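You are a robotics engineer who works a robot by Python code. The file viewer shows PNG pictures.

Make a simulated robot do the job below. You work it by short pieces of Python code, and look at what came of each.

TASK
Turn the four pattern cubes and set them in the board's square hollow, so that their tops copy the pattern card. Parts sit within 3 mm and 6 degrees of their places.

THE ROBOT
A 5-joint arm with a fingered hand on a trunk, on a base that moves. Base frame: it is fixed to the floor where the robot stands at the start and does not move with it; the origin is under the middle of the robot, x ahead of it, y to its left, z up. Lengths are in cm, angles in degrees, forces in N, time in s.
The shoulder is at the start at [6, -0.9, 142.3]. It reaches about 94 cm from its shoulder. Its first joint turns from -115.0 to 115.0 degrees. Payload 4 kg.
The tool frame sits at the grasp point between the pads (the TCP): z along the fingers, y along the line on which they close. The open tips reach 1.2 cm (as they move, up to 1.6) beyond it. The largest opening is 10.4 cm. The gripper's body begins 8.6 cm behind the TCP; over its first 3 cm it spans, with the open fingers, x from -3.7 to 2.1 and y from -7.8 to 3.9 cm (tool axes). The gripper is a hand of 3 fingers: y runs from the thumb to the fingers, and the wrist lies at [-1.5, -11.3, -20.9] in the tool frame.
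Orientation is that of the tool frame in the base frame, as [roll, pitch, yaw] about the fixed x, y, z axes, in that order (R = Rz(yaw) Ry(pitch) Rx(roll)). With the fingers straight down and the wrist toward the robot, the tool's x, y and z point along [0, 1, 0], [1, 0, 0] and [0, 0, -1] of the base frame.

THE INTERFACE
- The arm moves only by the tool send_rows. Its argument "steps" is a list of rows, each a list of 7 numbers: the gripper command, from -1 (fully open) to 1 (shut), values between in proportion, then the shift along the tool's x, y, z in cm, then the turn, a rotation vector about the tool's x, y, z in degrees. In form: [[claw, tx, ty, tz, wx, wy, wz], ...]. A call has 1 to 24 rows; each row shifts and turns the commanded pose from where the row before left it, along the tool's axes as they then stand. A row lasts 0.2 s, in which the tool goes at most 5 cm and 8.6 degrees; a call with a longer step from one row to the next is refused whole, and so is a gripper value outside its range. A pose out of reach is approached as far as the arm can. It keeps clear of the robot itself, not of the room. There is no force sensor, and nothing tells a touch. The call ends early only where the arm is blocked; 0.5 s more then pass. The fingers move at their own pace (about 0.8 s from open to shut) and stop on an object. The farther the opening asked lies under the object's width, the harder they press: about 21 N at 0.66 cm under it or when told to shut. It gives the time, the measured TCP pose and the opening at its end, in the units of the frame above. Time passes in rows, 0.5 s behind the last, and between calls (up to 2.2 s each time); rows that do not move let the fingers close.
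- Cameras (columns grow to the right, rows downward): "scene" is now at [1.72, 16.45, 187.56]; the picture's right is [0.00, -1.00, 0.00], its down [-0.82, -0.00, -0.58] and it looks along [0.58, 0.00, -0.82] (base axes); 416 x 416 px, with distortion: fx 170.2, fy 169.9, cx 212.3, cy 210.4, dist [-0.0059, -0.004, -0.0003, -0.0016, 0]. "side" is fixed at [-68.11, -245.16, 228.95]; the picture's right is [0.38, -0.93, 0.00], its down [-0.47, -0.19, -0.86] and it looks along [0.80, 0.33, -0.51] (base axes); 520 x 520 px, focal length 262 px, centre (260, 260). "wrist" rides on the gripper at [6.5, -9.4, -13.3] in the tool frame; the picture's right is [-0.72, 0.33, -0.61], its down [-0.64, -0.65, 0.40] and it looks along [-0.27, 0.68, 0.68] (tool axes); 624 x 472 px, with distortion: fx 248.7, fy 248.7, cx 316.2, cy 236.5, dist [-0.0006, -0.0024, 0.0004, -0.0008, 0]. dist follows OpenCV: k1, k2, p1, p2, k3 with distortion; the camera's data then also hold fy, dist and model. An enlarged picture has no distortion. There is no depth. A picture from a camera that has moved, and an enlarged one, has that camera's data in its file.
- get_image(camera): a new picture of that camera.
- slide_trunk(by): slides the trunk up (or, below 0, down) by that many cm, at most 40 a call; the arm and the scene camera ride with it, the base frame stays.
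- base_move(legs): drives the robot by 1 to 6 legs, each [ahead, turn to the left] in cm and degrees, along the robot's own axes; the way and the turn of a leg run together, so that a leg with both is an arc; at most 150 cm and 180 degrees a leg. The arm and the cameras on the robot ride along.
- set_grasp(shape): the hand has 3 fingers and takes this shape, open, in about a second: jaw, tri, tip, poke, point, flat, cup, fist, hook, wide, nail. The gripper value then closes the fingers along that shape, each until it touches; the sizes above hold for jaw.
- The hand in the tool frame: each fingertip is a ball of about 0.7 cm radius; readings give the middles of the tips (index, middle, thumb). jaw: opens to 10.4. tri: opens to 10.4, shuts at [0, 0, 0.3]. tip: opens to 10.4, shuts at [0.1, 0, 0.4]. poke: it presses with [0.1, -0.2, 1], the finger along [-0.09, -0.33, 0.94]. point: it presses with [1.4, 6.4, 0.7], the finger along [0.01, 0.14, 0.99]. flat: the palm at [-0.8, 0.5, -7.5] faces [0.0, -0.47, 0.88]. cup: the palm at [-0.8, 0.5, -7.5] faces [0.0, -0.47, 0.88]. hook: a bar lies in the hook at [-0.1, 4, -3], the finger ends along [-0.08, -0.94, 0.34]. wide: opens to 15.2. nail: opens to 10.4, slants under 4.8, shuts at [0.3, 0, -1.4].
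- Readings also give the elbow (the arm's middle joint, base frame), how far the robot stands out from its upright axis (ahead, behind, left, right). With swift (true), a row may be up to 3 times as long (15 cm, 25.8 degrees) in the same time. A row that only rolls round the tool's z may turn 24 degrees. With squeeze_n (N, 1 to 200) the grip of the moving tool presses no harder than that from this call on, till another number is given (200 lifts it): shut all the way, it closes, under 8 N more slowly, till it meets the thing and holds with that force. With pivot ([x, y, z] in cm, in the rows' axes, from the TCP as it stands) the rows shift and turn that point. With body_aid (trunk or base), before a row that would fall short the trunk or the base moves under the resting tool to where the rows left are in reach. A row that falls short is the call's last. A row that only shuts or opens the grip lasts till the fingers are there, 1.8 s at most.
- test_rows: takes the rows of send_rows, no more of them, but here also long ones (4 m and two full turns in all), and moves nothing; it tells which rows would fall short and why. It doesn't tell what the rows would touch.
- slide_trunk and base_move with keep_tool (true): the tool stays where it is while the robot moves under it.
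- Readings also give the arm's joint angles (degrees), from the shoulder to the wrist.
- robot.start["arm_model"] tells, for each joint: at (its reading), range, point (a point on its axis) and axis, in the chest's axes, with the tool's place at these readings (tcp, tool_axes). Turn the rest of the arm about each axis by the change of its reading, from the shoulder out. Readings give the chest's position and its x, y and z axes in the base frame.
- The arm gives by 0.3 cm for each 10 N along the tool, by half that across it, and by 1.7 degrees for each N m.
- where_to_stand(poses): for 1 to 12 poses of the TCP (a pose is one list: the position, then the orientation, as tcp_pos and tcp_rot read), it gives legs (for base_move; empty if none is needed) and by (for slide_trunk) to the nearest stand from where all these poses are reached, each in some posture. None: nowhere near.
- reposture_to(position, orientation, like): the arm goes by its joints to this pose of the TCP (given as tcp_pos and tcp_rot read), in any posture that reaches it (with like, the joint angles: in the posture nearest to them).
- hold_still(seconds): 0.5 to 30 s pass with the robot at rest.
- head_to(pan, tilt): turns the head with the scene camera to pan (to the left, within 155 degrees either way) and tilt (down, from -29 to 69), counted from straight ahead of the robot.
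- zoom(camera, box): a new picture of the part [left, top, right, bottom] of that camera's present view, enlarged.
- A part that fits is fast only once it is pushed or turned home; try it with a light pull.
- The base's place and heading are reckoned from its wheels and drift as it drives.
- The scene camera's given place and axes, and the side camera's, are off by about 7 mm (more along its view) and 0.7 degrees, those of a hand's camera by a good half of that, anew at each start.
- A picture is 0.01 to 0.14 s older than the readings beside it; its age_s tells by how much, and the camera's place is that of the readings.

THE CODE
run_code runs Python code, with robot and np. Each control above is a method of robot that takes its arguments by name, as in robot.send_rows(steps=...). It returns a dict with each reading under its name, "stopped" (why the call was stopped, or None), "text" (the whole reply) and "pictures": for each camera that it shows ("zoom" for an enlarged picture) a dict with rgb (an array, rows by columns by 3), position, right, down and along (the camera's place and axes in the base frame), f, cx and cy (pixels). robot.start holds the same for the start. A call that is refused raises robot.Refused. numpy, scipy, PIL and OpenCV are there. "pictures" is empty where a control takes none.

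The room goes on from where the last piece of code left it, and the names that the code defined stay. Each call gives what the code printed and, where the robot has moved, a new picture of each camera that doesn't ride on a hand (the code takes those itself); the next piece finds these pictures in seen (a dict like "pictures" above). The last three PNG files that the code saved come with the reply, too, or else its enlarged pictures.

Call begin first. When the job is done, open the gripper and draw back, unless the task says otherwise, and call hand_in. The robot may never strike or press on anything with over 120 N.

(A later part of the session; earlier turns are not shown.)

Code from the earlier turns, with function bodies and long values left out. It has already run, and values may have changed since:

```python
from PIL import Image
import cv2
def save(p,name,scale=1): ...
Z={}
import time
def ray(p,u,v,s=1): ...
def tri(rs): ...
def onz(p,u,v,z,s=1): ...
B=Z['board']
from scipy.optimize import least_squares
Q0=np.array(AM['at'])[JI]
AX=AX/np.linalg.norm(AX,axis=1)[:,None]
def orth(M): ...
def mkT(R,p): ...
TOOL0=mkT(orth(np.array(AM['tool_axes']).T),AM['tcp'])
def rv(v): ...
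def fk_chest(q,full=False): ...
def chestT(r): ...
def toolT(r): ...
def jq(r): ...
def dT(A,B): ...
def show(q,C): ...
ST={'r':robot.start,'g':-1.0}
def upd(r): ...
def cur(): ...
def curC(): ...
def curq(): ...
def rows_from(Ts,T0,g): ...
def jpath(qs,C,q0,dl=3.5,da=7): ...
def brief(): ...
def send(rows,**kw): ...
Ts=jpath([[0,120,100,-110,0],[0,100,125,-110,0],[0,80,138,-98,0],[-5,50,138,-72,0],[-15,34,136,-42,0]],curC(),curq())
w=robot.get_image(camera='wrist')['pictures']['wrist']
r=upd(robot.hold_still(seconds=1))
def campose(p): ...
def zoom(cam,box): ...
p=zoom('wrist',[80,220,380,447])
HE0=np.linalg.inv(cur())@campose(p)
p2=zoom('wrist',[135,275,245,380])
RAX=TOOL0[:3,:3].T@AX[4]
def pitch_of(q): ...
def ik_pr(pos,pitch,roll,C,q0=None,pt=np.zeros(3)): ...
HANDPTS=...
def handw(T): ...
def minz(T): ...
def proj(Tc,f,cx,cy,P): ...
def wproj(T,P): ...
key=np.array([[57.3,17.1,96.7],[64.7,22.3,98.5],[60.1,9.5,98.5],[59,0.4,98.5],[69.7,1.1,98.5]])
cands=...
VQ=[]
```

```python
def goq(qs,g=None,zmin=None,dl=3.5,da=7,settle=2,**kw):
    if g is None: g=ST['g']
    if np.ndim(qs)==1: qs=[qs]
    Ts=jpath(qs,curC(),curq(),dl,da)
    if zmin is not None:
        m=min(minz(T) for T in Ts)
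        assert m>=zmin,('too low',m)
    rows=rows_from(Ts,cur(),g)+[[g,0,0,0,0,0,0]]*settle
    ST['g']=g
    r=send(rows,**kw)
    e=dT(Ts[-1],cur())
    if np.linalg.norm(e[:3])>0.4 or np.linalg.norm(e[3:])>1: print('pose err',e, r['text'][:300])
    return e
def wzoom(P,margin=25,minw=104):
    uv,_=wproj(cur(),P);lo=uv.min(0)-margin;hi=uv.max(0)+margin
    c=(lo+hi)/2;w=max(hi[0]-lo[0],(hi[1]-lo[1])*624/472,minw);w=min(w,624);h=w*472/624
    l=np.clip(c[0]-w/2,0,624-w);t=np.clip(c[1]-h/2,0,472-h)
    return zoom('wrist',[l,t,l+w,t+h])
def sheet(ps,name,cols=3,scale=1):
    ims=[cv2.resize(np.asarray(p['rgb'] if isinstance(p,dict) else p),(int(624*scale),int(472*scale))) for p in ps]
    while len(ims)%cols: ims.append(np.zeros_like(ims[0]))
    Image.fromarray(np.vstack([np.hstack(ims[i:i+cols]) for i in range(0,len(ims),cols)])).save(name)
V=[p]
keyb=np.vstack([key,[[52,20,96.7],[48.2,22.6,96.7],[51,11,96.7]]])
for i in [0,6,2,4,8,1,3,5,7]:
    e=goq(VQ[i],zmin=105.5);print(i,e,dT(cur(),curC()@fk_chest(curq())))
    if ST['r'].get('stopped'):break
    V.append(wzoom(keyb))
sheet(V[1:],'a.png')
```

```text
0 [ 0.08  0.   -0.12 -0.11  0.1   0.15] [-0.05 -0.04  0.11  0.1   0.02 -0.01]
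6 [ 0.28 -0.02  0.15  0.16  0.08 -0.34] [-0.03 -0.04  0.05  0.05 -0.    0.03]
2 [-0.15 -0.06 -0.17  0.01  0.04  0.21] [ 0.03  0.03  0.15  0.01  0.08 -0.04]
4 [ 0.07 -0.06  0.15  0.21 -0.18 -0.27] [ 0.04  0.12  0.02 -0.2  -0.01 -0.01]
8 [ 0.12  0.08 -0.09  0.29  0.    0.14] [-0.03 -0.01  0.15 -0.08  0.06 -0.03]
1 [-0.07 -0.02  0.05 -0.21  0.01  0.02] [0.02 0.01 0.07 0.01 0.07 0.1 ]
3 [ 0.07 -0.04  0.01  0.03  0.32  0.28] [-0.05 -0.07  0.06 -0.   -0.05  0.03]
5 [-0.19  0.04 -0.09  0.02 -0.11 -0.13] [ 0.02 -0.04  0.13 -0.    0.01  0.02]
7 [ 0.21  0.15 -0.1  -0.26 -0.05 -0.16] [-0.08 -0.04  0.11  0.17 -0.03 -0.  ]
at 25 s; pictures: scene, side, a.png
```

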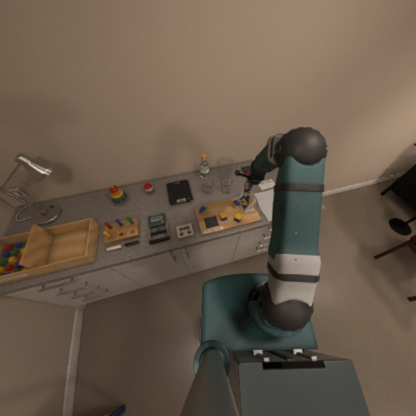

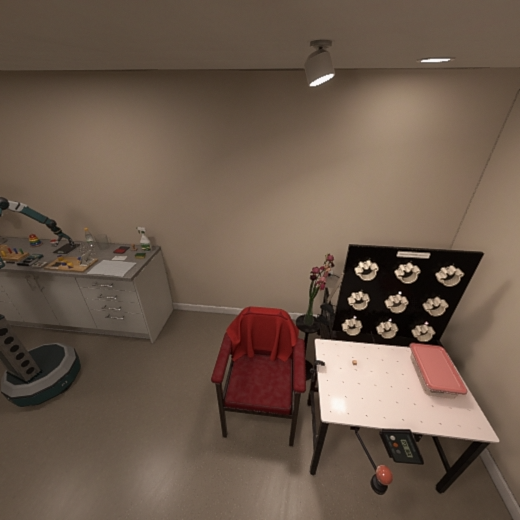

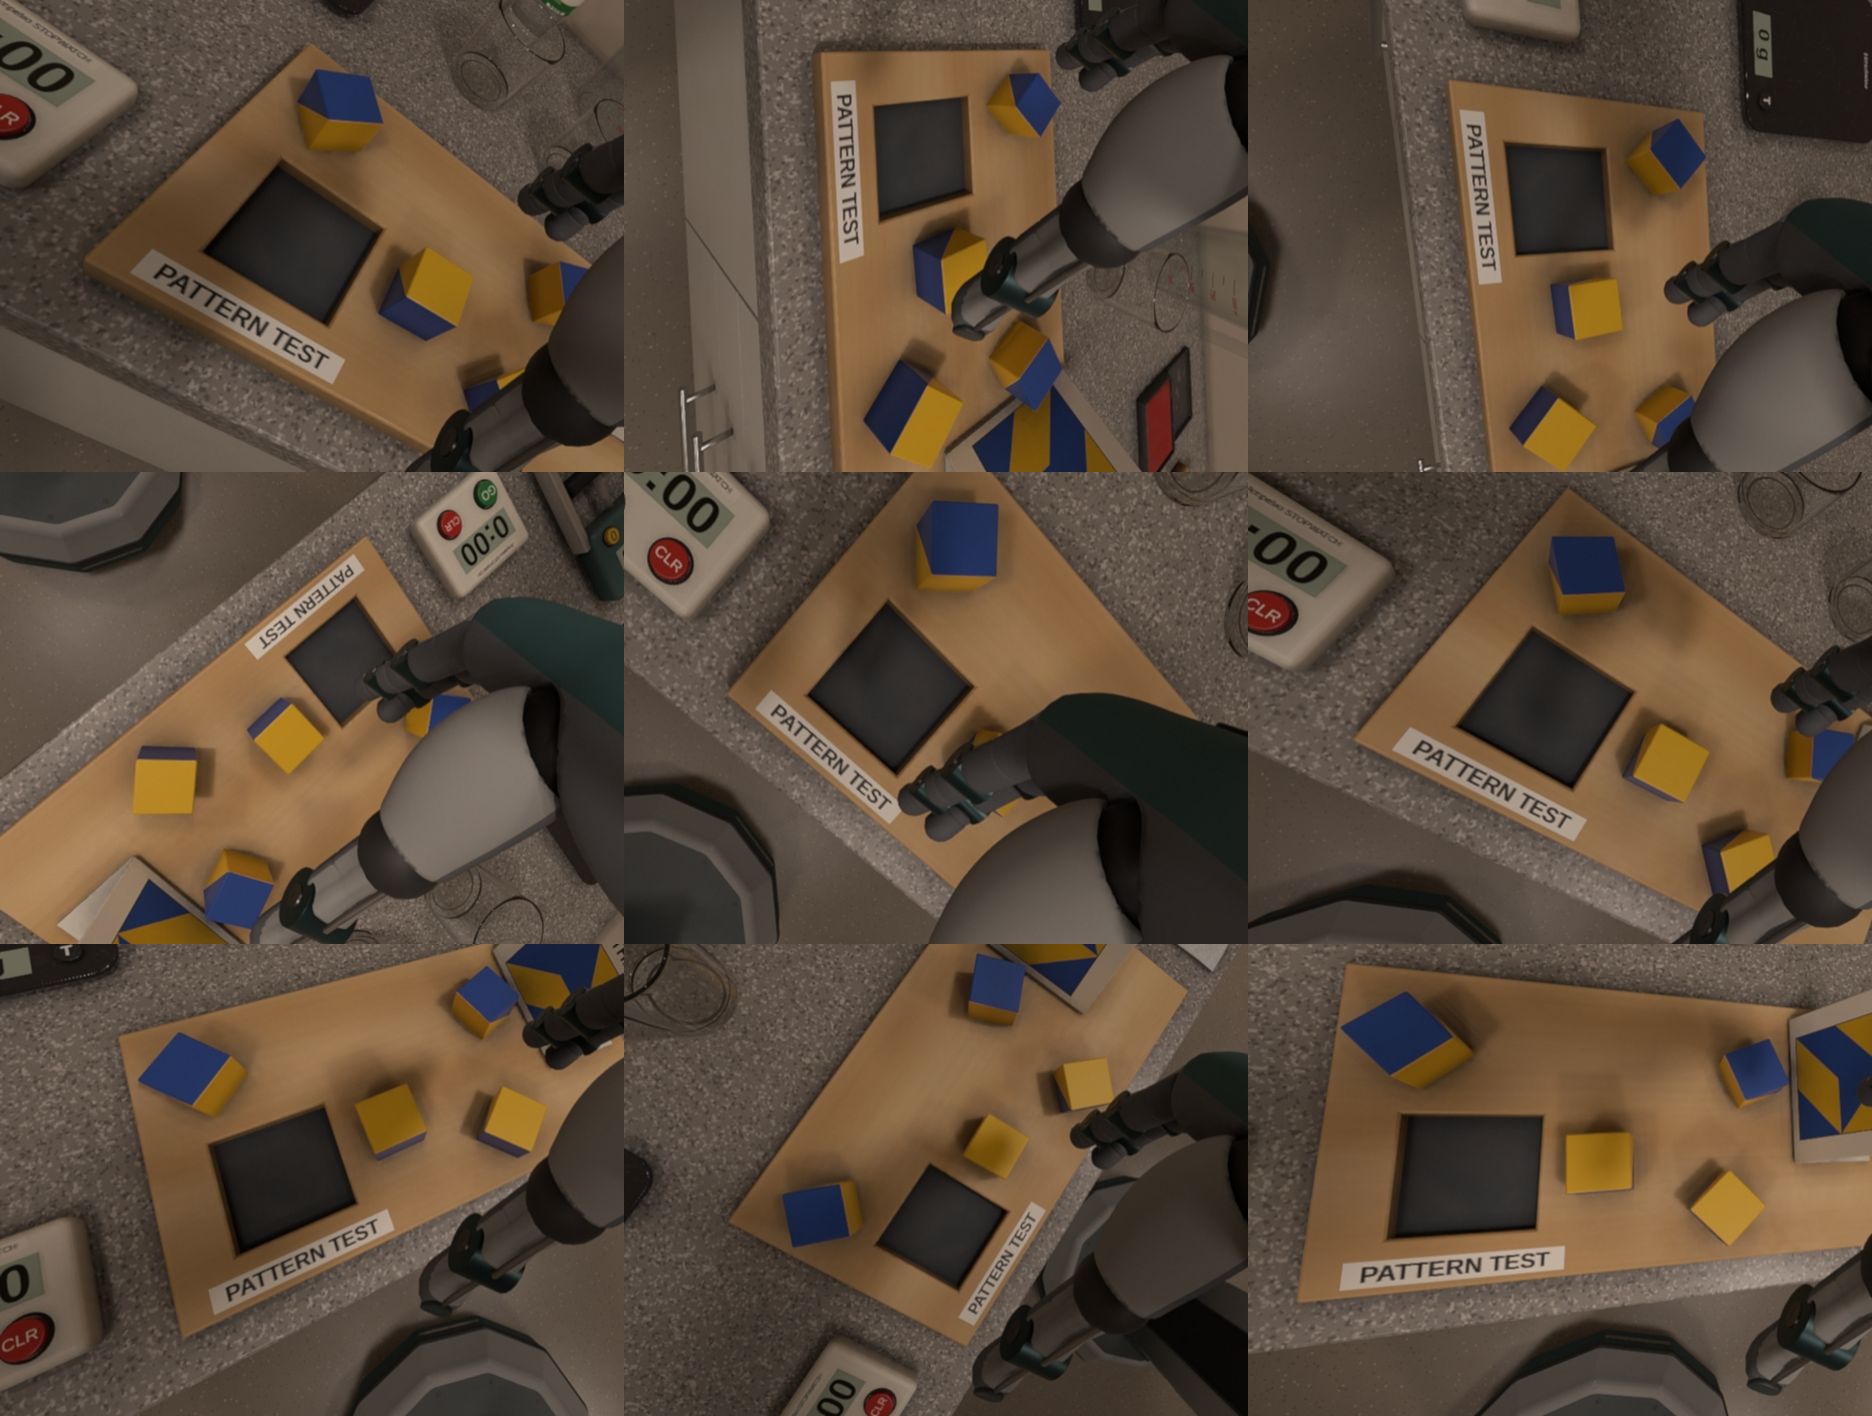

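```python
from scipy.ndimage import map_coordinates, gaussian_filter
def Rz(a): return rv([0,0,a])
def xyzT(x,y,z,a): return mkT(Rz(a),[x,y,z])
def d2T(d): return mkT(rv(d[3:]),d[:3])
def app(T,P): return np.asarray(P)@T[:3,:3].T+T[:3,3]
def cls(c):
    R,G,B=c[...,0]+1e-3,c[...,1],c[...,2]
    o=np.full(R.shape,'g');br=B/R
    o[(br<0.62)&(G/R<0.82)]='w';o[br<0.27]='y';o[(br>1.15)&(B>G*1.15)]='b'
    return o
# cube frame: x = axis through the two split faces, yellow where y+z>0
def cube_samples(Tc,s,campos,n=10,bev=0.06):
    h=s/2;c=np.linalg.inv(Tc)@np.r_[campos,1];c=c[:3]
    vis={(a,sg):sg*c[a]>h for a in range(3) for sg in(-1,1)}
    out=[];ts=np.linspace(-0.8,0.8,n)
    def col(P): return 'y' if P[1]+P[2]>0 else 'b'
    for a in range(3):
        b,d=[k for k in range(3) if k!=a]
        for sb in(-1,1):
            for sd in(-1,1):
                vb,vd=vis[b,sb],vis[d,sd]
                if not(vb or vd):continue
                for t in ts:
                    P=np.zeros(3);P[a]=t;P[b]=sb;P[d]=sd
                    Pb=P.copy();Pb[d]*=0.8;Pd=P.copy();Pd[b]*=0.8
                    D=np.zeros(3);D[a]=1
                    if vb and vd:
                        if col(Pb)==col(Pd):continue
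                        off=np.zeros(3);off[b]=-sb*bev*0.3;off[d]=-sd*bev*0.3
                        out.append((P,off,D,Pb,col(Pb),col(Pd)))
                    else:
                        Pi=Pb if vb else Pd
                        nn=np.cross(D,P*h-c);nn/=np.linalg.norm(nn)
                        cn=np.zeros(3);cn[b]=sb;cn[d]=sd
                        if nn@cn<0:nn=-nn
                        out.append((P,bev*(nn-cn),D,Pi,col(Pi),'*'))
    for sg in(-1,1):
        if vis[0,sg]:
            for t in ts*0.85: out.append((np.array([sg,t,-t]),np.zeros(3),np.array([0,1,-1])/2**.5,np.array([sg,t+.1,-t+.1]),'y','b'))
    return out
def hit_cube(Tc,s,o,P,eps=0.0):
    Ti=np.linalg.inv(Tc);o=app(Ti,o);P=app(Ti,P);d=P-o;h=s/2+eps
    with np.errstate(all='ignore'):
        t1=(-h-o)/d;t2=(h-o)/d
    tn=np.minimum(t1,t2).max(-1);tf=np.maximum(t1,t2).min(-1)
    return (tn<tf)&(tn<1)&(tf>0)
def find_edges(p,Tcam,P,D,Pin,cin,cout,rng):
    """returns idx, measured uv, normal"""
    if 'lin' not in p: p['lin']=np.asarray(p['rgb']).astype(float)
    im=p['lin'];H,W=im.shape[:2];K=(p['f'],p['cx']-0.5*PIX,p['cy']-0.5*PIX)
    uv,zz=proj(Tcam,*K,P);u2,_=proj(Tcam,*K,P+0.05*D);ui,_=proj(Tcam,*K,Pin)
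    t=u2-uv;t/=np.linalg.norm(t,axis=1)[:,None];n=np.c_[-t[:,1],t[:,0]]
    sg=np.sign(((ui-uv)*n).sum(1));n=-n*sg[:,None]   # n points outward
    ss=np.arange(-rng-4,rng+4.01,0.5)
    prof=0
    for k in(-2,-1,0,1,2):
        X=uv[:,None,:]+n[:,None,:]*ss[None,:,None]+t[:,None,:]*k
        prof=prof+np.stack([map_coordinates(im[...,ch],[X[...,1],X[...,0]],order=1,mode='nearest') for ch in range(3)],-1)/5
    c=cls(prof);idx=[];m=[]
    g=np.linalg.norm(prof[:,4:]-prof[:,:-4],axis=-1)
    for i in range(len(P)):
        if zz[i]<=0 or not(6<uv[i,0]<W-6 and 6<uv[i,1]<H-6):continue
        js=np.arange(8,len(ss)-8)
        a=c[i,js-6];b=c[i,js+6]
        ok=(a==cin[i])&((b==cout[i]) if cout[i]!='*' else (b!=cin[i]))
        if cout[i]=='*' and STRICT: ok&=(b!='g')
        if not ok.any():continue
        sc=g[i,js-2]*ok*np.exp(-0.5*(ss[js]/(rng*1.0))**2);j=js[np.argmax(sc)]
        if g[i,j-2]<8:continue
        c1=prof[i,j-6];c2=prof[i,j+6];e=c2-c1
        w=(prof[i,j-6:j+7]-c1)@e/(e@e)
        pos=ss[j+6]-np.trapezoid(np.clip(w,-.1,1.1),dx=0.5)
        idx.append(i);m.append(uv[i]+n[i]*pos)
    idx=np.array(idx,int)
    return idx,np.array(m).reshape(-1,2),n[idx]
PIX=1;STRICT=False
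GB=dict(hw=3.92,hd=0.9,cz=0.15,lu0=-8.0,lu1=-5.9,lv0=-5.5,lv1=6.0,bl=7.9,bb=14.0,bf=-7.2)
TB=xyzT(57.33,17.15,96.7,16.3)
Ti=np.linalg.inv(TB)
print(app(Ti,[onz(B,*q,96.7,2) for q in [(146,641),(152,667),(372,612),(364,587),(29,357),(118,686),(824,505),(543,258),(626,426)]]))
def cubeT(x,y,z,top,edir):
    # top: 'y'/'b' plain top; edir: heading of the yellow side face's normal
    e=Rz(edir)@[1,0,0];t=np.array([0,0,1. if top=='y' else -1.])
    return mkT(np.c_[np.cross(e,t),e,t],[x,y,z])
CS=3.75
CU=dict(A=cubeT(64.7,22.35,98.55,'b',-120),B=cubeT(60.1,9.5,98.55,'y',17.5),C=cubeT(59.06,0.4,98.55,'y',-31),D=cubeT(69.66,1.07,98.55,'b',130))
def draw(p,Tcam,cubes,TB=None,sc=1,pts=None):
    im=cv2.resize(np.ascontiguousarray(p['rgb']),None,fx=sc,fy=sc,interpolation=cv2.INTER_CUBIC)
    def pr(P): return ((proj(Tcam,p['f'],p['cx'],p['cy'],P)[0]+(0 if PIX else .5))*sc-0.5)
    for k,Tc in cubes.items():
        sm=cube_samples(Tc,CS,Tcam[:3,3])
        if not sm: continue
        for (u,v),s_ in zip(pr(app(Tc,np.array([s_[0]*CS/2+s_[1] for s_ in sm]))),sm):
            cv2.circle(im,(int(round(u)),int(round(v))),1,(255,0,0) if s_[4]=='y' else (0,255,255),-1)
    if TB is not None:
        sm=board_samples(GB,app(np.linalg.inv(TB),Tcam[:3,3]))
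        for u,v in pr(app(TB,bpts(GB,sm))): cv2.circle(im,(int(round(u)),int(round(v))),1,(0,255,0),-1)
    return im
def board_samples(G,c):
    out=[]
    for a in(0,1):
        for sg in(-1,1):
            nv=np.zeros(3);nv[a]=sg;D=np.zeros(3);D[1-a]=1
            far=sg*c[a]<G['hw']
            for t in np.linspace(-.75,.75,14):
                out.append((('hol',a,sg,far,t, (sg*c[a]-G['hw'])>c[2]),D,-nv*0.2,'g','w'))
    for t in np.linspace(.05,.95,14):
        out.append((('lab',0,'lu0',t),np.array([0,1.,0]),np.array([.1,0,0]),'g','w'));out.append((('lab',0,'lu1',t),np.array([0,1.,0]),np.array([-.1,0,0]),'g','w'))
    for t in np.linspace(.2,.8,5):
        out.append((('lab',1,'lv0',t),np.array([1.,0,0]),np.array([0,.1,0]),'g','w'));out.append((('lab',1,'lv1',t),np.array([1.,0,0]),np.array([0,-.1,0]),'g','w'))
    if c[1]<G['bl']-1:
        for t in np.linspace(.05,.95,16): out.append((('bl',t),np.array([1.,0,0]),np.array([0,-.1,0]),'w','g'))
    if c[0]<G['bb']-1:
        for t in np.linspace(5,-18,20): out.append((('bb',t),np.array([0,1.,0]),np.array([-.1,0,0]),'w','g'))
    return out
def bpts(G,sm):
    o=[]
    for s_ in sm:
        k=s_[0];P=np.zeros(3)
        if k[0]=='hol':
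            _,a,sg,far,t,sh=k;P[a]=sg*G['hw'];P[1-a]=t*G['hw'];P[2]=-G['hd'] if far else -G['cz']
            if sh: P[a]+=sg*G['cz'];P[2]=0
        elif k[0]=='lab':
            if k[1]==0:P[0]=G[k[2]];P[1]=G['lv0']+k[3]*(G['lv1']-G['lv0'])
            else:P[1]=G[k[2]];P[0]=G['lu0']+k[3]*(G['lu1']-G['lu0'])
        elif k[0]=='bl':P[1]=G['bl'];P[0]=G['bf']+k[1]*(G['bb']-G['bf']);P[2]=-0.05
        else:P[0]=G['bb'];P[1]=k[1];P[2]=-0.05
        o.append(P)
    return np.array(o)
```

```text
[[ -5.11   5.84   0.  ]
 [ -6.62   5.92   0.  ]
 [ -6.72  -5.7    0.  ]
 [ -5.21  -5.77   0.  ]
 [ 14.05   7.58   0.  ]
 [ -7.18   7.83   0.  ]
 [ -7.28 -30.79   0.  ]
 [ 12.69 -22.58   0.  ]
 [  0.38 -22.66   0.  ]]
at 25 s; pictures: none, as the robot has not moved
```

```python
GB.update(lu0=-6.67,lu1=-5.15,lv0=-5.75,lv1=5.85,bl=7.7,bb=14.0)
sheet([draw(p,campose(p),CU,TB) for p in V[1:]],'a.png')
for p in V: print(dT(HE0,np.linalg.inv(p['tool'])@campose(p)))
```

```text
[-0.  0. -0.  0.  0. -0.]
[ 0.1   0.25 -0.01 -0.09 -0.12 -0.06]
[ 0.07  0.21 -0.16 -0.02  0.05  0.03]
[-0.06  0.19  0.11  0.08 -0.12  0.09]
[ 0.06  0.1  -0.03 -0.03  0.16  0.08]
[-0.1   0.17  0.12  0.24  0.02  0.02]
[-0.02  0.07 -0.07 -0.03 -0.06  0.03]
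[ 0.17  0.19 -0.08  0.07  0.07 -0.03]
[-0.06  0.08 -0.1  -0.06 -0.01  0.09]
[-0.04  0.15 -0.05 -0.07 -0.15  0.01]
at 25 s; pictures: a.png
```

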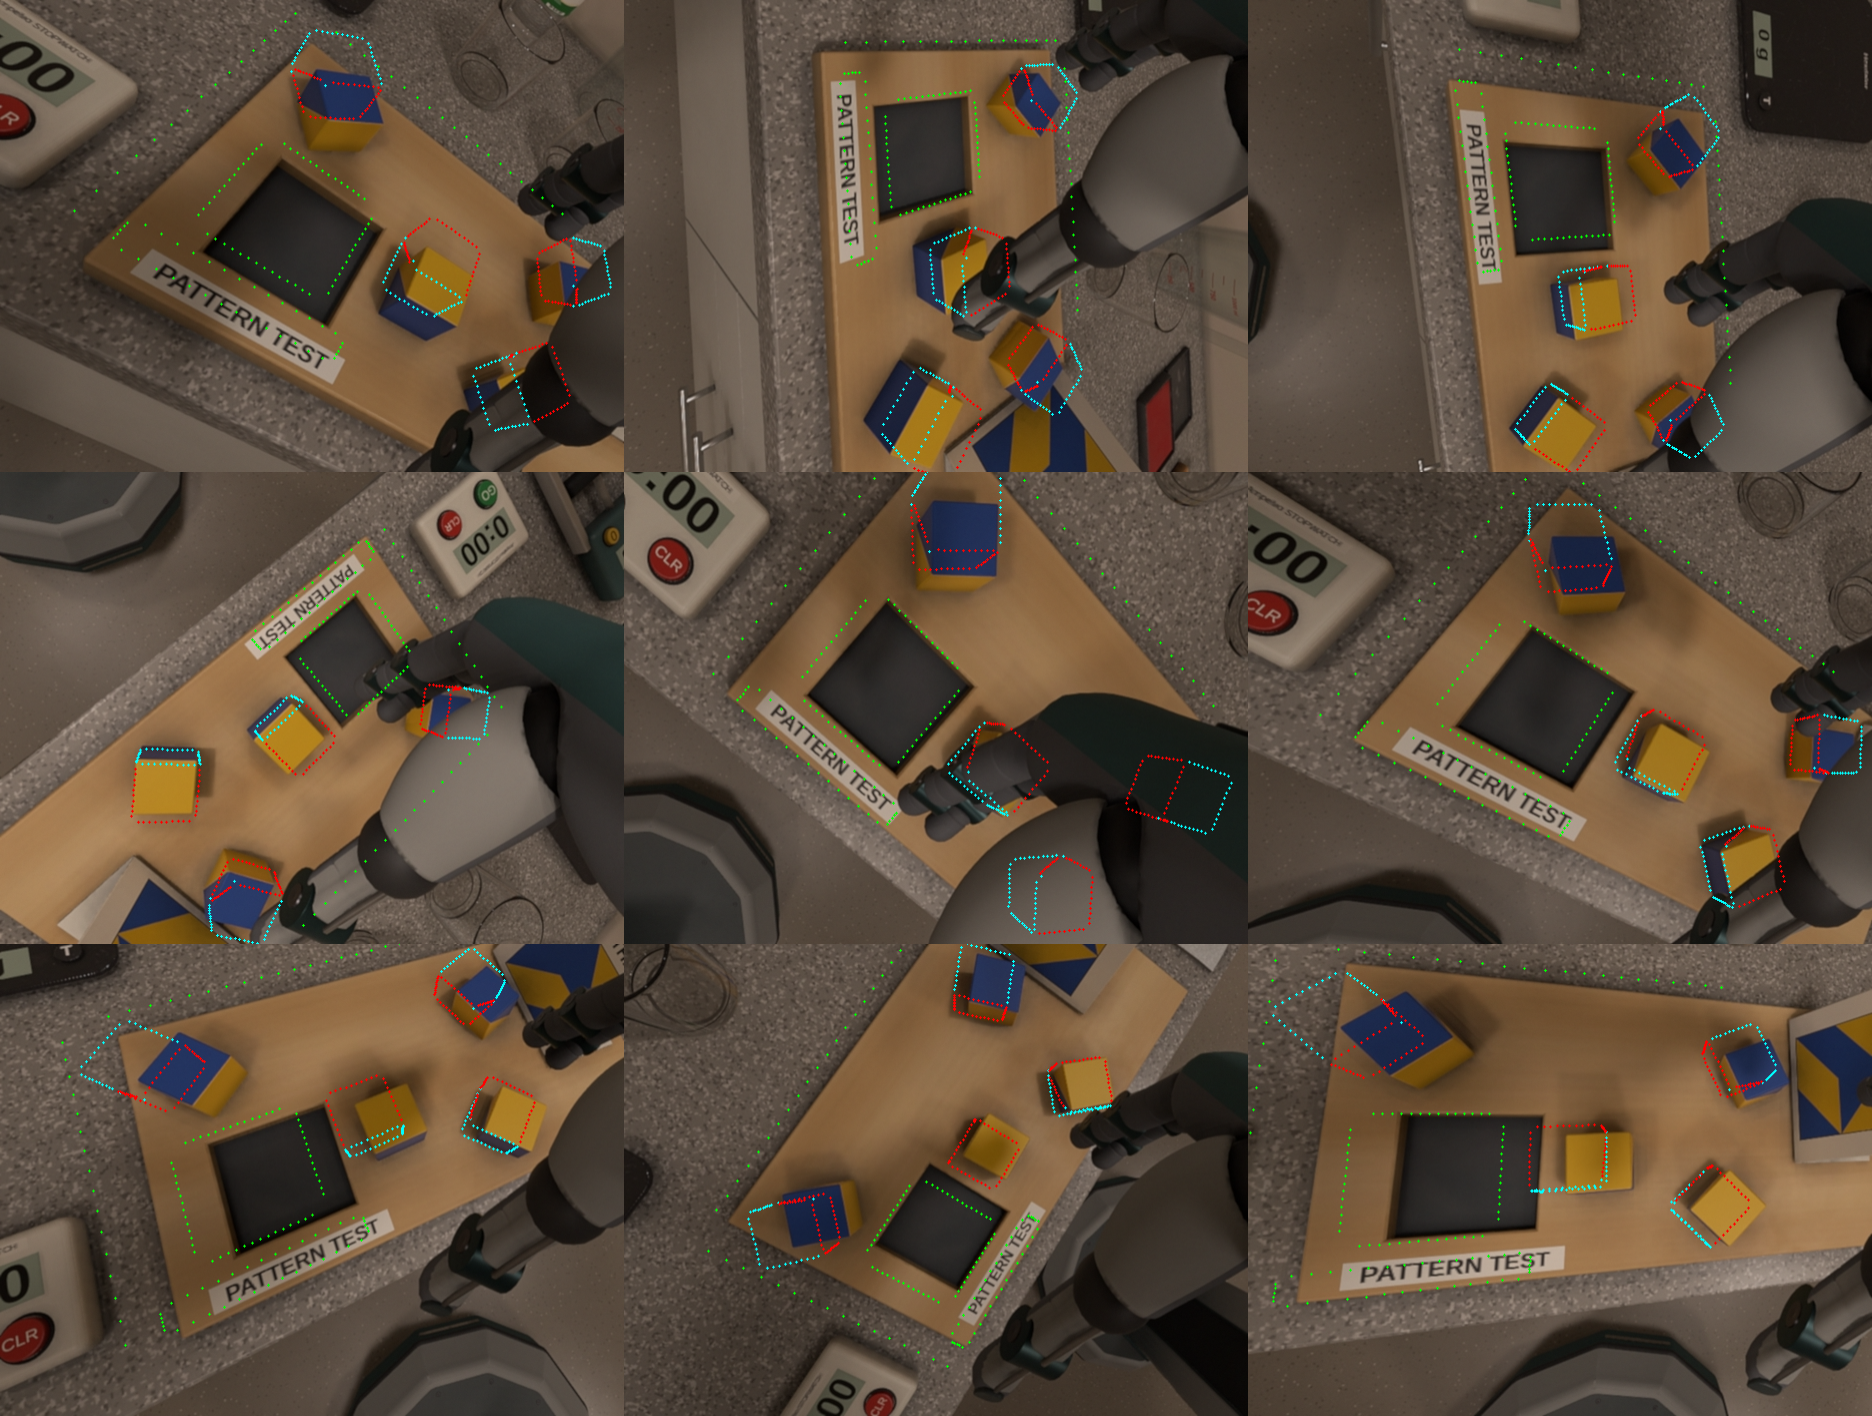

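```python
for p in V: print(dT(HE0,np.linalg.inv(p['C']@fk_chest(p['q']))@campose(p)))
L=[]
for a,b,c in [((131,273),(207,81),(92,346)),((148,250),(231,80),(97,319)),((345,358),(240,256),(316,302)),((334,383),(215,263),(316,326))]:
    x,e=tri([ray(V[1],*a),ray(V[2],*b),ray(V[9],*c)]);print(x,np.array(e));L.append(x)
L=np.array(L)
for n,a,b in [('A',(344,90),(1400-1248,1028-944)),('B',(435,281),(1598-1248,1163-944))]:
    print(n,tri([ray(V[1],*a),ray(V[9],*b)]))
```

```text
[ 0.02  0.06 -0.07  0.09 -0.08  0.01]
[ 0.13  0.16 -0.07 -0.03 -0.04 -0.03]
[ 0.09  0.16 -0.18  0.04  0.07  0.02]
[ 0.01  0.15 -0.    0.04 -0.04  0.06]
[ 0.1   0.16 -0.11 -0.17  0.03  0.04]
[-0.03  0.06  0.03  0.15  0.02 -0.02]
[ 0.02  0.08 -0.11  0.01 -0.05 -0.08]
[ 0.2   0.09 -0.09  0.1   0.02 -0.01]
[ 0.05  0.02 -0.16 -0.05 -0.02  0.06]
[-0.04  0.06 -0.13  0.06 -0.06  0.08]
[49.92 20.12 93.43] [0.22 0.54 0.37]
[51.4  20.58 93.29] [0.13 0.53 0.4 ]
[54.5   9.07 93.75] [0.11 0.42 0.32]
[52.99  8.61 93.64] [0.19 0.49 0.37]
A (array([65.71, 21.59, 96.97]), [np.float64(0.3244021763344281), np.float64(0.32440217633442375)])
B (array([60.35,  8.34, 97.32]), [np.float64(0.27701653774379775), np.float64(0.27701653774380136)])
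at 25 s; pictures: none, as the robot has not moved
```

```python
def cam_meas(p):
    return campose(p)
z0=93.55
hc=np.mean([onz(B,*q,z0,2) for q in [(136,489),(281,453),(324,575),(174,612)]],0)
yaw=15.3
lc=L.mean(0);TB=xyzT(*(lc[:2]+(Rz(yaw)@[6.1,-0.05,0])[:2]),z0,yaw)
sc_=(187.56-z0)/(187.56-96.7)
GB={k:v*sc_ for k,v in GB.items()}
CS=3.85
TBold=xyzT(57.33,17.15,96.7,16.3)
CU0=dict(CU)
for k in CU:
    l=np.linalg.inv(TBold)@CU0[k];l[:2,3]*=sc_;l[2,3]=CS/2;CU[k]=TB@l
def collect(p,Tcam,cubes,TB,rng,names=None):
    obs=[];o=Tcam[:3,3]
    for k,Tc in cubes.items():
        if names is not None and k not in names: continue
        sm=cube_samples(Tc,CS,o)
        if not sm: continue
        U=np.array([s_[0] for s_ in sm]);O=np.array([s_[1] for s_ in sm])
        P=app(Tc,U*CS/2+O);keep=np.ones(len(P),bool)
        for k2,T2 in cubes.items():
            if k2!=k: keep&=~hit_cube(T2,CS,o,P+(o-P)*0.012,0.05)
        if TB is not None: keep&=app(np.linalg.inv(TB),P)[:,2]>-0.1
        ii=np.where(keep)[0]
        if len(ii)==0: continue
        idx,m,n=find_edges(p,Tcam,P[ii],np.array([sm[i][2] for i in ii])@Tc[:3,:3].T,app(Tc,np.array([sm[i][3] for i in ii])*CS/2),[sm[i][4] for i in ii],[sm[i][5] for i in ii],rng)
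        if len(idx): obs.append((k,(U[ii][idx],O[ii][idx]),m,n))
    if TB is not None and (names is None or 'board' in names):
        sm=board_samples(GB,app(np.linalg.inv(TB),o));Pl=bpts(GB,sm);P=app(TB,Pl);keep=np.ones(len(P),bool)
        for k2,T2 in cubes.items(): keep&=~hit_cube(T2,CS,o,P,0.35)
        ii=np.where(keep)[0]
        idx,m,n=find_edges(p,Tcam,P[ii],np.array([sm[i][1] for i in ii])@TB[:3,:3].T,app(TB,Pl[ii]+np.array([sm[i][2] for i in ii])),[sm[i][3] for i in ii],[sm[i][4] for i in ii],rng)
        if len(idx): obs.append(('board',[sm[i] for i in ii[idx]],m,n))
    return obs
def pres(p,Tcam,P,m,n):
    uv,_=proj(Tcam,p['f'],p['cx']-.5*PIX,p['cy']-.5*PIX,P);return ((uv-m)*n).sum(1)
from scipy.sparse import lil_matrix
HEc=np.eye(4);DV=[np.zeros(6) for p in V]
GK=['hw','hd','lu0','lu1','lv0','lv1','bl','bb']
def bundle(rng,freeg=True):
    global TB,CU,CS,GB,HEc,DV
    O=[collect(p,campose(p)@HEc@d2T(DV[i]),CU,TB,rng) for i,p in enumerate(V)]
    ks=list(CU);L0={k:np.linalg.inv(TB)@CU[k] for k in ks}
    def un(x):
        he=HEc@d2T(x[:6]);tb=TB@xyzT(*x[6:10]);cs=CS+x[10]
        G=dict(GB);G.update({k:GB[k]+x[11+i] for i,k in enumerate(GK)})
        cu={}
        for i,k in enumerate(ks):
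            a=x[19+3*i:22+3*i];l=L0[k];cu[k]=tb@mkT(Rz(a[2])@l[:3,:3],[l[0,3]+a[0],l[1,3]+a[1],cs/2])
        dv=x[31:].reshape(-1,6)
        return he,tb,cs,G,cu,dv
    def f(x,split=False):
        he,tb,cs,G,cu,dv=un(x);R=[]
        for i,p in enumerate(V):
            Tc=campose(p)@he@d2T(dv[i])
            for k,s_,m,n in O[i]:
                P=app(tb,bpts(G,s_)) if k=='board' else app(cu[k],s_[0]*cs/2+s_[1])
                R.append(pres(p,Tc,P,m,n))
        R=np.concatenate(R)
        if split:return R
        cc=max(0.7,rng/6)
        R=np.sign(R)*cc*np.sqrt(np.log1p((R/cc)**2))/1.0
        return np.r_[R,(dv/[.08,.08,.08,.1,.1,.1]).ravel(),dT(np.eye(4),he)/[.5,.5,.5,.5,.5,.5],x[10:19]/(0.3 if freeg else 0.003)]
    x0=np.r_[np.zeros(31),np.ravel(DV)]
    s=least_squares(f,x0,max_nfev=8,x_scale=0.1,diff_step=None)
    HEc,TB,CS,GB,CU,dv=un(s.x);DV=list(dv);R=f(s.x,True)
    print('rng',rng,'n',len(R),'med',np.median(abs(R)),'HE',dT(np.eye(4),HEc),'TB',TB[:3,3],np.degrees(np.arctan2(TB[1,0],TB[0,0])),'CS %.3f'%CS)
    return s
t0=time.time()
for rng,fg in[(20,False),(12,False),(6,True),(4,True)]: s=bundle(rng,fg)
print(time.time()-t0,{k:round(float(v),3) for k,v in GB.items()});print(np.array(DV))
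sheet([draw(p,campose(p)@HEc@d2T(DV[i+1]),CU,TB) for i,p in enumerate(V[1:])],'a.png')
```

```text
rng 20 n 3069 med 3.261842072485629 HE [-0.48 -0.   -0.32  0.2  -0.19  0.04] TB [57.79 16.58 93.34] 15.264575650899285 CS 3.872
rng 12 n 3276 med 0.35137607500264956 HE [-0.42  0.04 -0.31  0.23 -0.29  0.12] TB [57.77 16.59 93.32] 15.253440489847476 CS 3.888
rng 6 n 3232 med 0.5011915181034811 HE [-0.36 -0.   -0.29  0.17 -0.43  0.09] TB [57.8  16.64 93.27] 15.299600122255104 CS 3.908
rng 4 n 3207 med 0.17081431618676637 HE [-0.35  0.   -0.29  0.17 -0.44  0.09] TB [57.79 16.63 93.28] 15.303766579959708 CS 3.909
18.035992860794067 {'hw': 4.145, 'hd': 1.16, 'cz': 0.155, 'lu0': -6.985, 'lu1': -5.37, 'lv0': -5.978, 'lv1': 6.013, 'bl': 7.925, 'bb': 14.365, 'bf': -7.45}
[[ 0.02  0.07 -0.01 -0.05  0.05  0.02]
 [-0.06 -0.03  0.01  0.05 -0.01  0.01]
 [ 0.02  0.01  0.09  0.02 -0.02  0.06]
 [ 0.02 -0.03 -0.07 -0.   -0.01 -0.02]
 [-0.03 -0.06  0.01  0.07 -0.06 -0.06]
 [ 0.04  0.05 -0.12 -0.01  0.05 -0.  ]
 [-0.01 -0.01  0.   -0.02  0.05  0.02]
 [-0.11  0.02  0.01 -0.02 -0.11  0.  ]
 [-0.   -0.02  0.05  0.01  0.03  0.01]
 [ 0.1   0.    0.03 -0.04  0.01 -0.04]]
at 25 s; pictures: a.png
```

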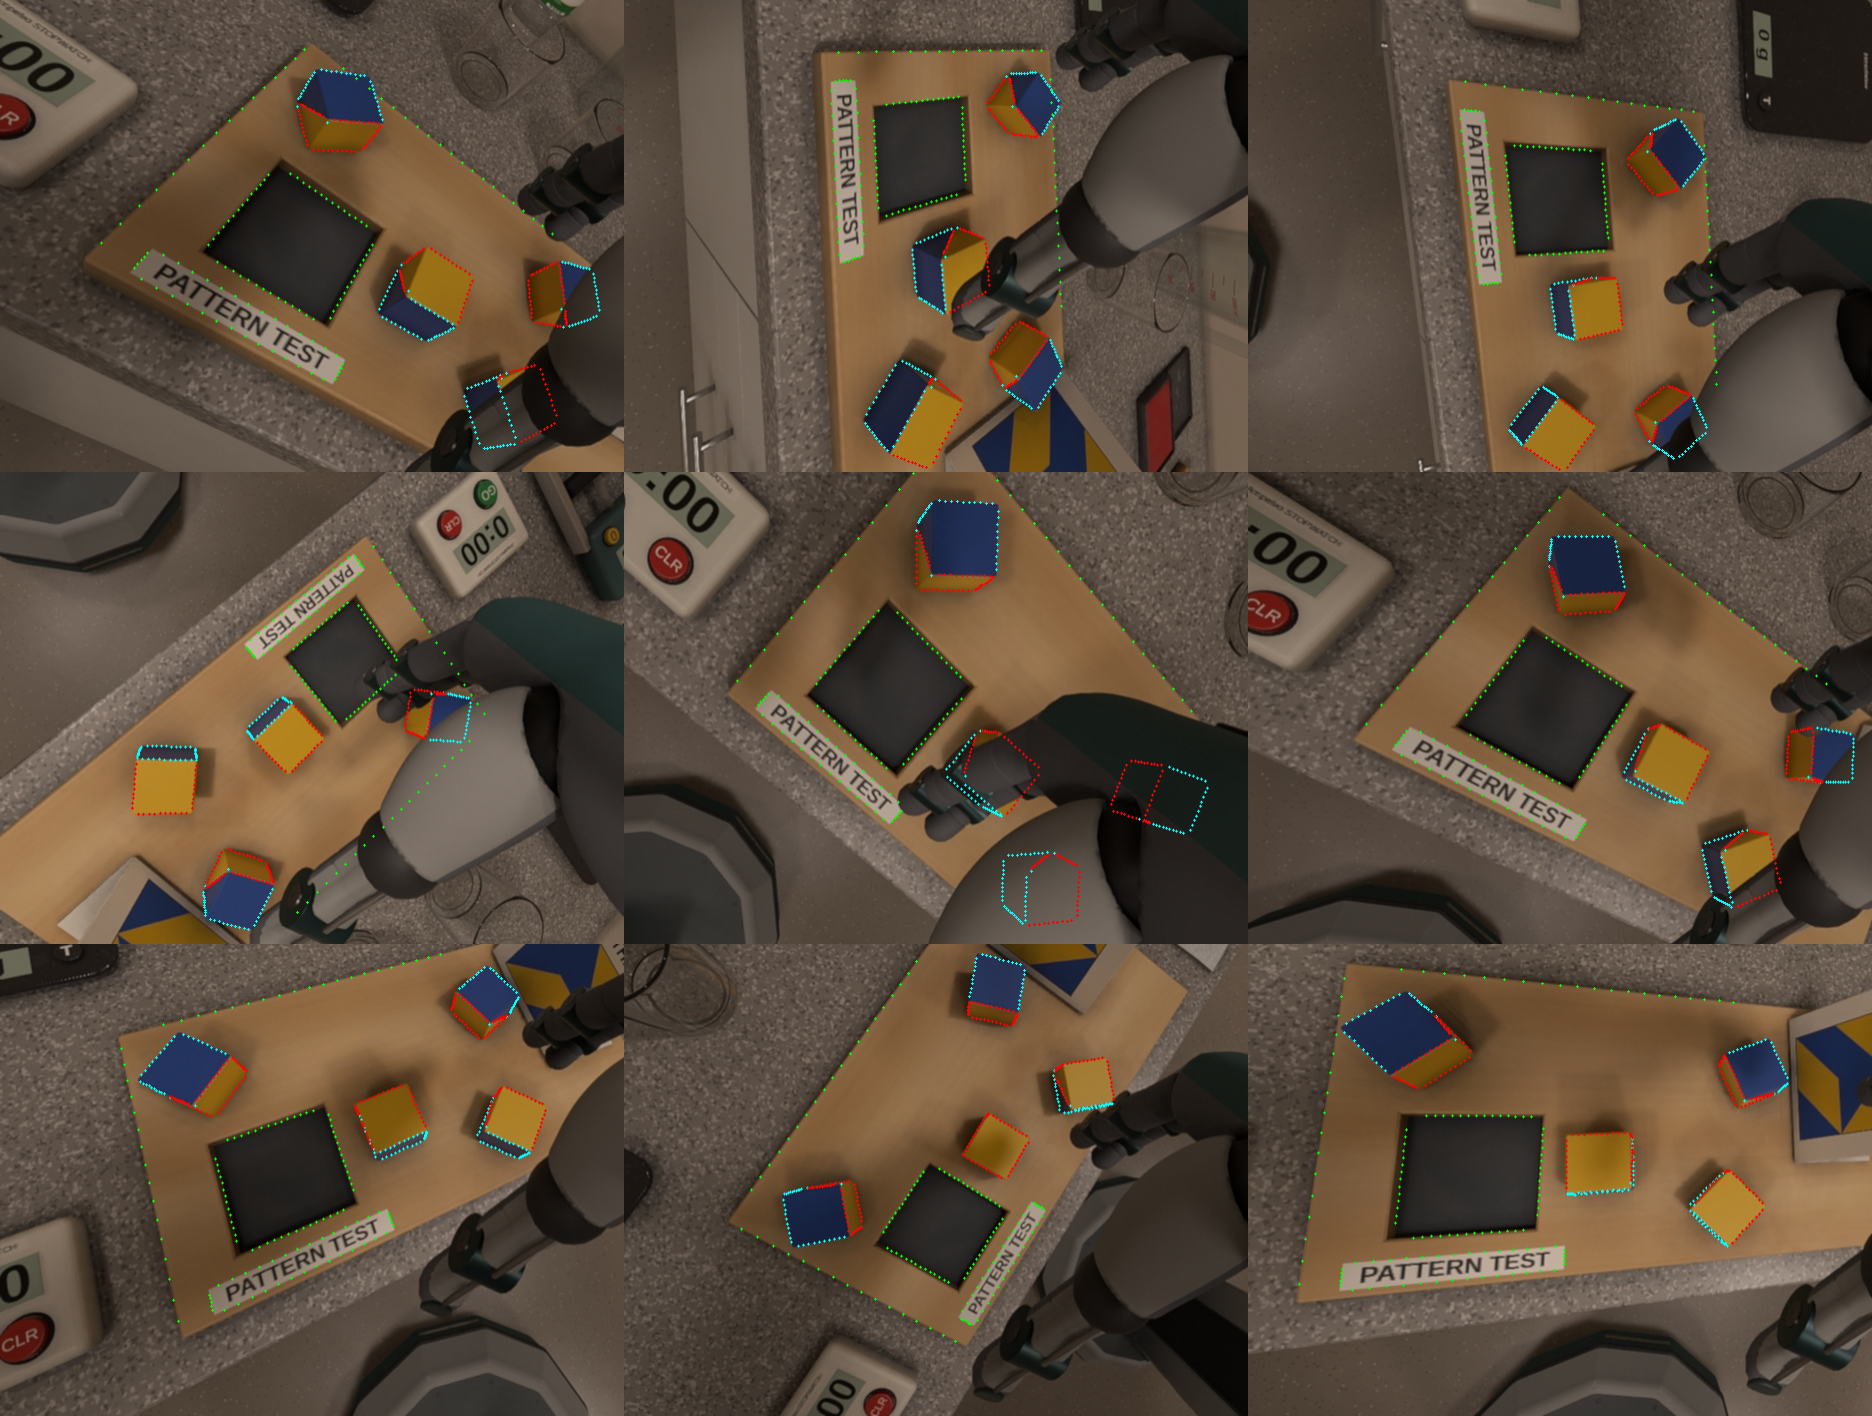

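```python
CS=3.9
def head(v): return float(np.degrees(np.arctan2(v[1],v[0])))
CL={k:np.linalg.inv(TB)@CU[k] for k in CU}
def cdesc(T):
    if abs(T[2,0])>0.7: return 'pos %s split top, yellow corner %.1f tilt %.1f'%(T[:3,3],head(T[:3,1]+T[:3,2]),np.degrees(np.arccos(min(1,abs(T[2,0])))))
    i=2 if abs(T[2,2])>abs(T[2,1]) else 1
    return 'pos %s top %s e %.1f'%(T[:3,3],'y' if T[2,i]>0 else 'b',head(T[:3,3-i]))
for k in CL: print(k,cdesc(CL[k]))
TRUE=[campose(p)@HEc@d2T(DV[i]) for i,p in enumerate(V)]
for nm,fn in dict(tcp=lambda p:p['tool'],fk=lambda p:p['C']@fk_chest(p['q']),cam=campose).items():
    E=np.array([dT(HE0,np.linalg.inv(fn(p))@TRUE[i]) for i,p in enumerate(V)]);print(nm,E.mean(0),E.std(0))
src=np.float32([(458,182),(576,397),(398,580),(296,367)])/2
M=cv2.getPerspectiveTransform(src,np.float32([(100,120),(400,120),(400,420),(100,420)]))
save(cv2.warpPerspective(np.asarray(Z['card']['rgb']),M,(500,500),flags=cv2.INTER_CUBIC),'card.png')
Zs=zoom('side',[20,210,107,280]);save(Zs,'b.png',2)
r=upd(robot.head_to(pan=90,tilt=60));save(robot.get_image(camera='scene')['pictures']['scene'],'c.png',2)
r=upd(robot.head_to(pan=0,tilt=55))
```

```text
A pos [8.53 3.07 1.95] top b e -137.3
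B pos [ 0.24 -8.33  1.95] top y e 2.5
C pos [ -3.3  -16.99   1.95] top y e -46.4
D pos [  7.34 -19.28   1.95] top b e 113.7
tcp [-0.34  0.15 -0.32  0.18 -0.46  0.12] [0.05 0.07 0.04 0.09 0.09 0.05]
fk [-0.3   0.11 -0.38  0.2  -0.46  0.1 ] [0.03 0.05 0.01 0.06 0.05 0.05]
cam [   0.07    3.57   16.97   38.4   -48.33 -134.45] [0.05 0.06 0.04 0.05 0.05 0.04]
at 29 s; pictures: scene, side, card.png, b.png, c.png
```

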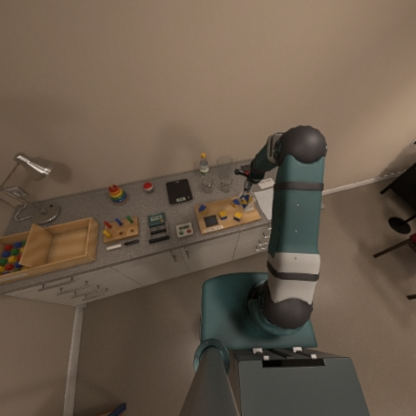

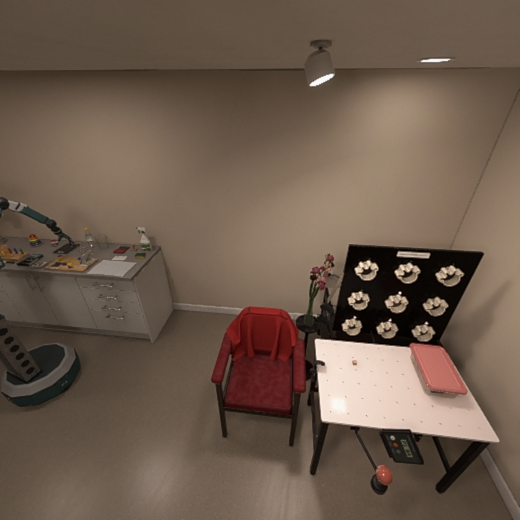

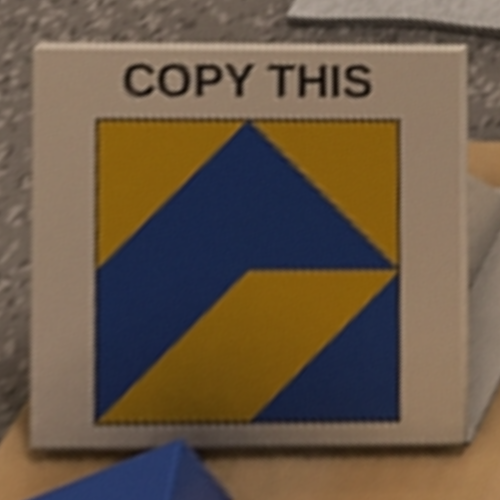

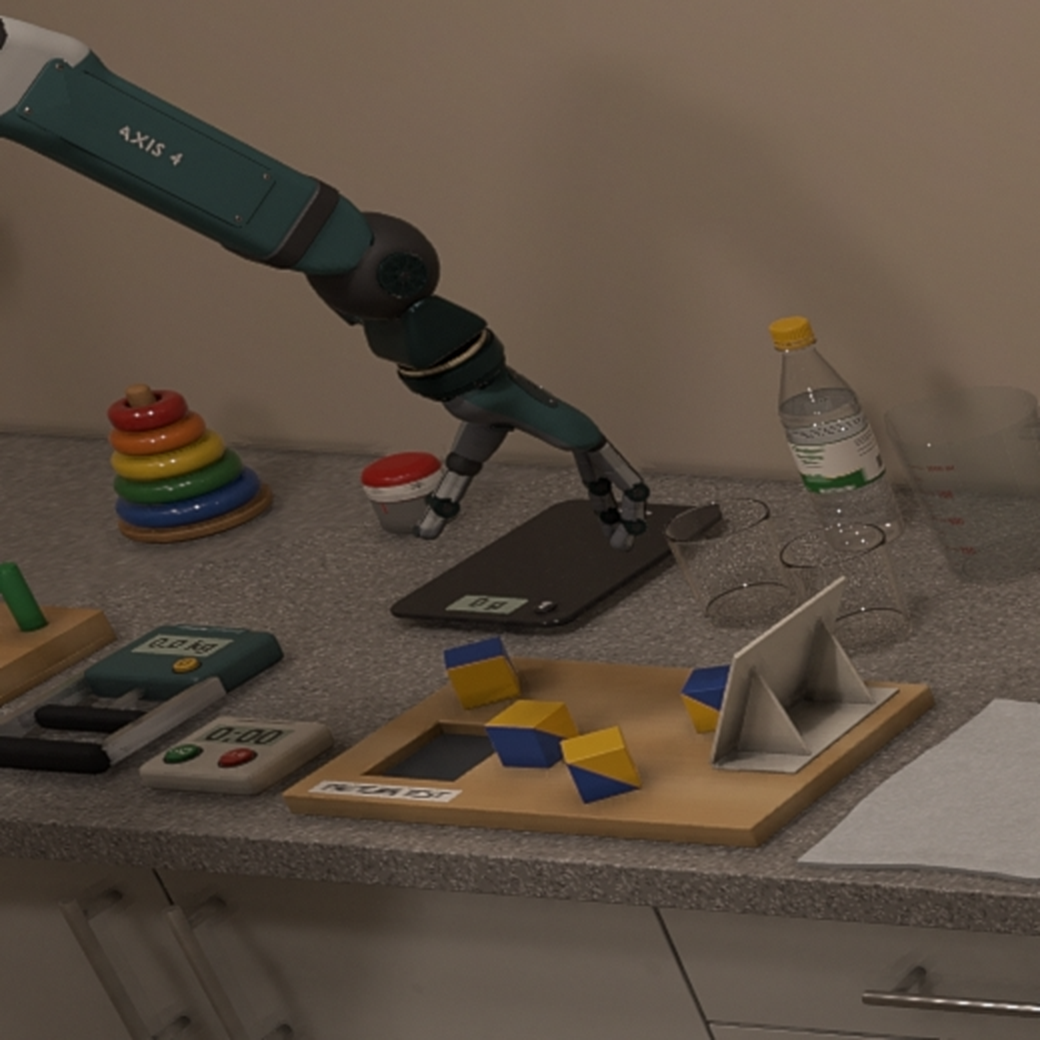

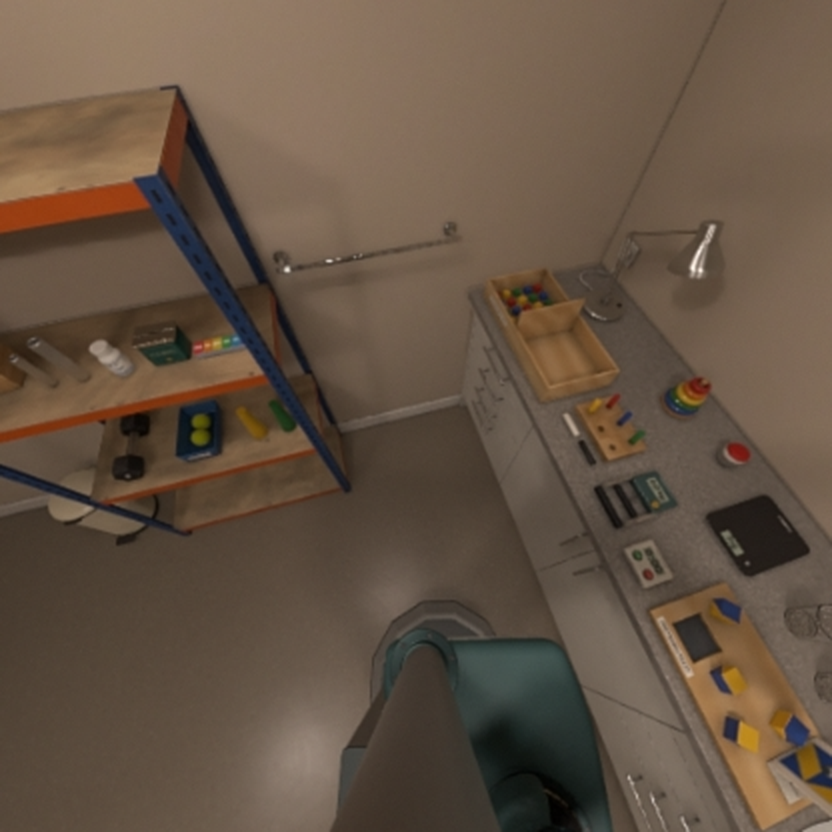

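```python
off=np.mean([dT(p['C']@fk_chest(p['q']),p['tool']) for p in V],0);print(off)
TOOL0=TOOL0@d2T(off);RAX=TOOL0[:3,:3].T@AX[4]
def fkw(): return curC()@fk_chest(curq())
E=np.array([dT(HE0,np.linalg.inv(p['C']@fk_chest(p['q']))@TRUE[i]) for i,p in enumerate(V)])
HE=HE0@d2T(E.mean(0));print(np.round(HE,4).tolist())
q,ok=ik_pr(np.array([56,6,110.]),53.1,0,curC());goq(q,zmin=105)
ims=[]
for g in (-0.3,0.0,0.25):
    ST['g']=g;r=send([[g,0,0,0,0,0,0]]*3);print(g,r['gripper_width'],r['fingertips'])
    ims.append(zoom('wrist',[250,170,490,410]))
    ims.append(zoom('side',[35,222,90,264]))
sheet(ims[0::2]+ims[1::2],'a.png')
```

```text
[ 0.01  0.   -0.09 -0.01 -0.01 -0.02]
[[-0.7223, -0.6405, -0.261, 6.7854], [0.3305, -0.6511, 0.6832, -9.7195], [-0.6075, 0.4072, 0.682, -13.1455], [0.0, 0.0, 0.0, 1.0]]
-0.3 7.12 [[0.58, 4.05, 0.43], [-1.11, 4.13, 0.37], [-0.01, -4.17, 0.33]]
0.0 5.13 [[0.63, 3.34, 0.39], [-1.08, 3.31, 0.39], [0.0, -3.39, 0.24]]
0.25 3.72 [[0.61, 2.58, 0.35], [-1.12, 2.74, 0.4], [0.03, -2.68, 0.28]]
at 35 s; pictures: scene, side, a.png
```

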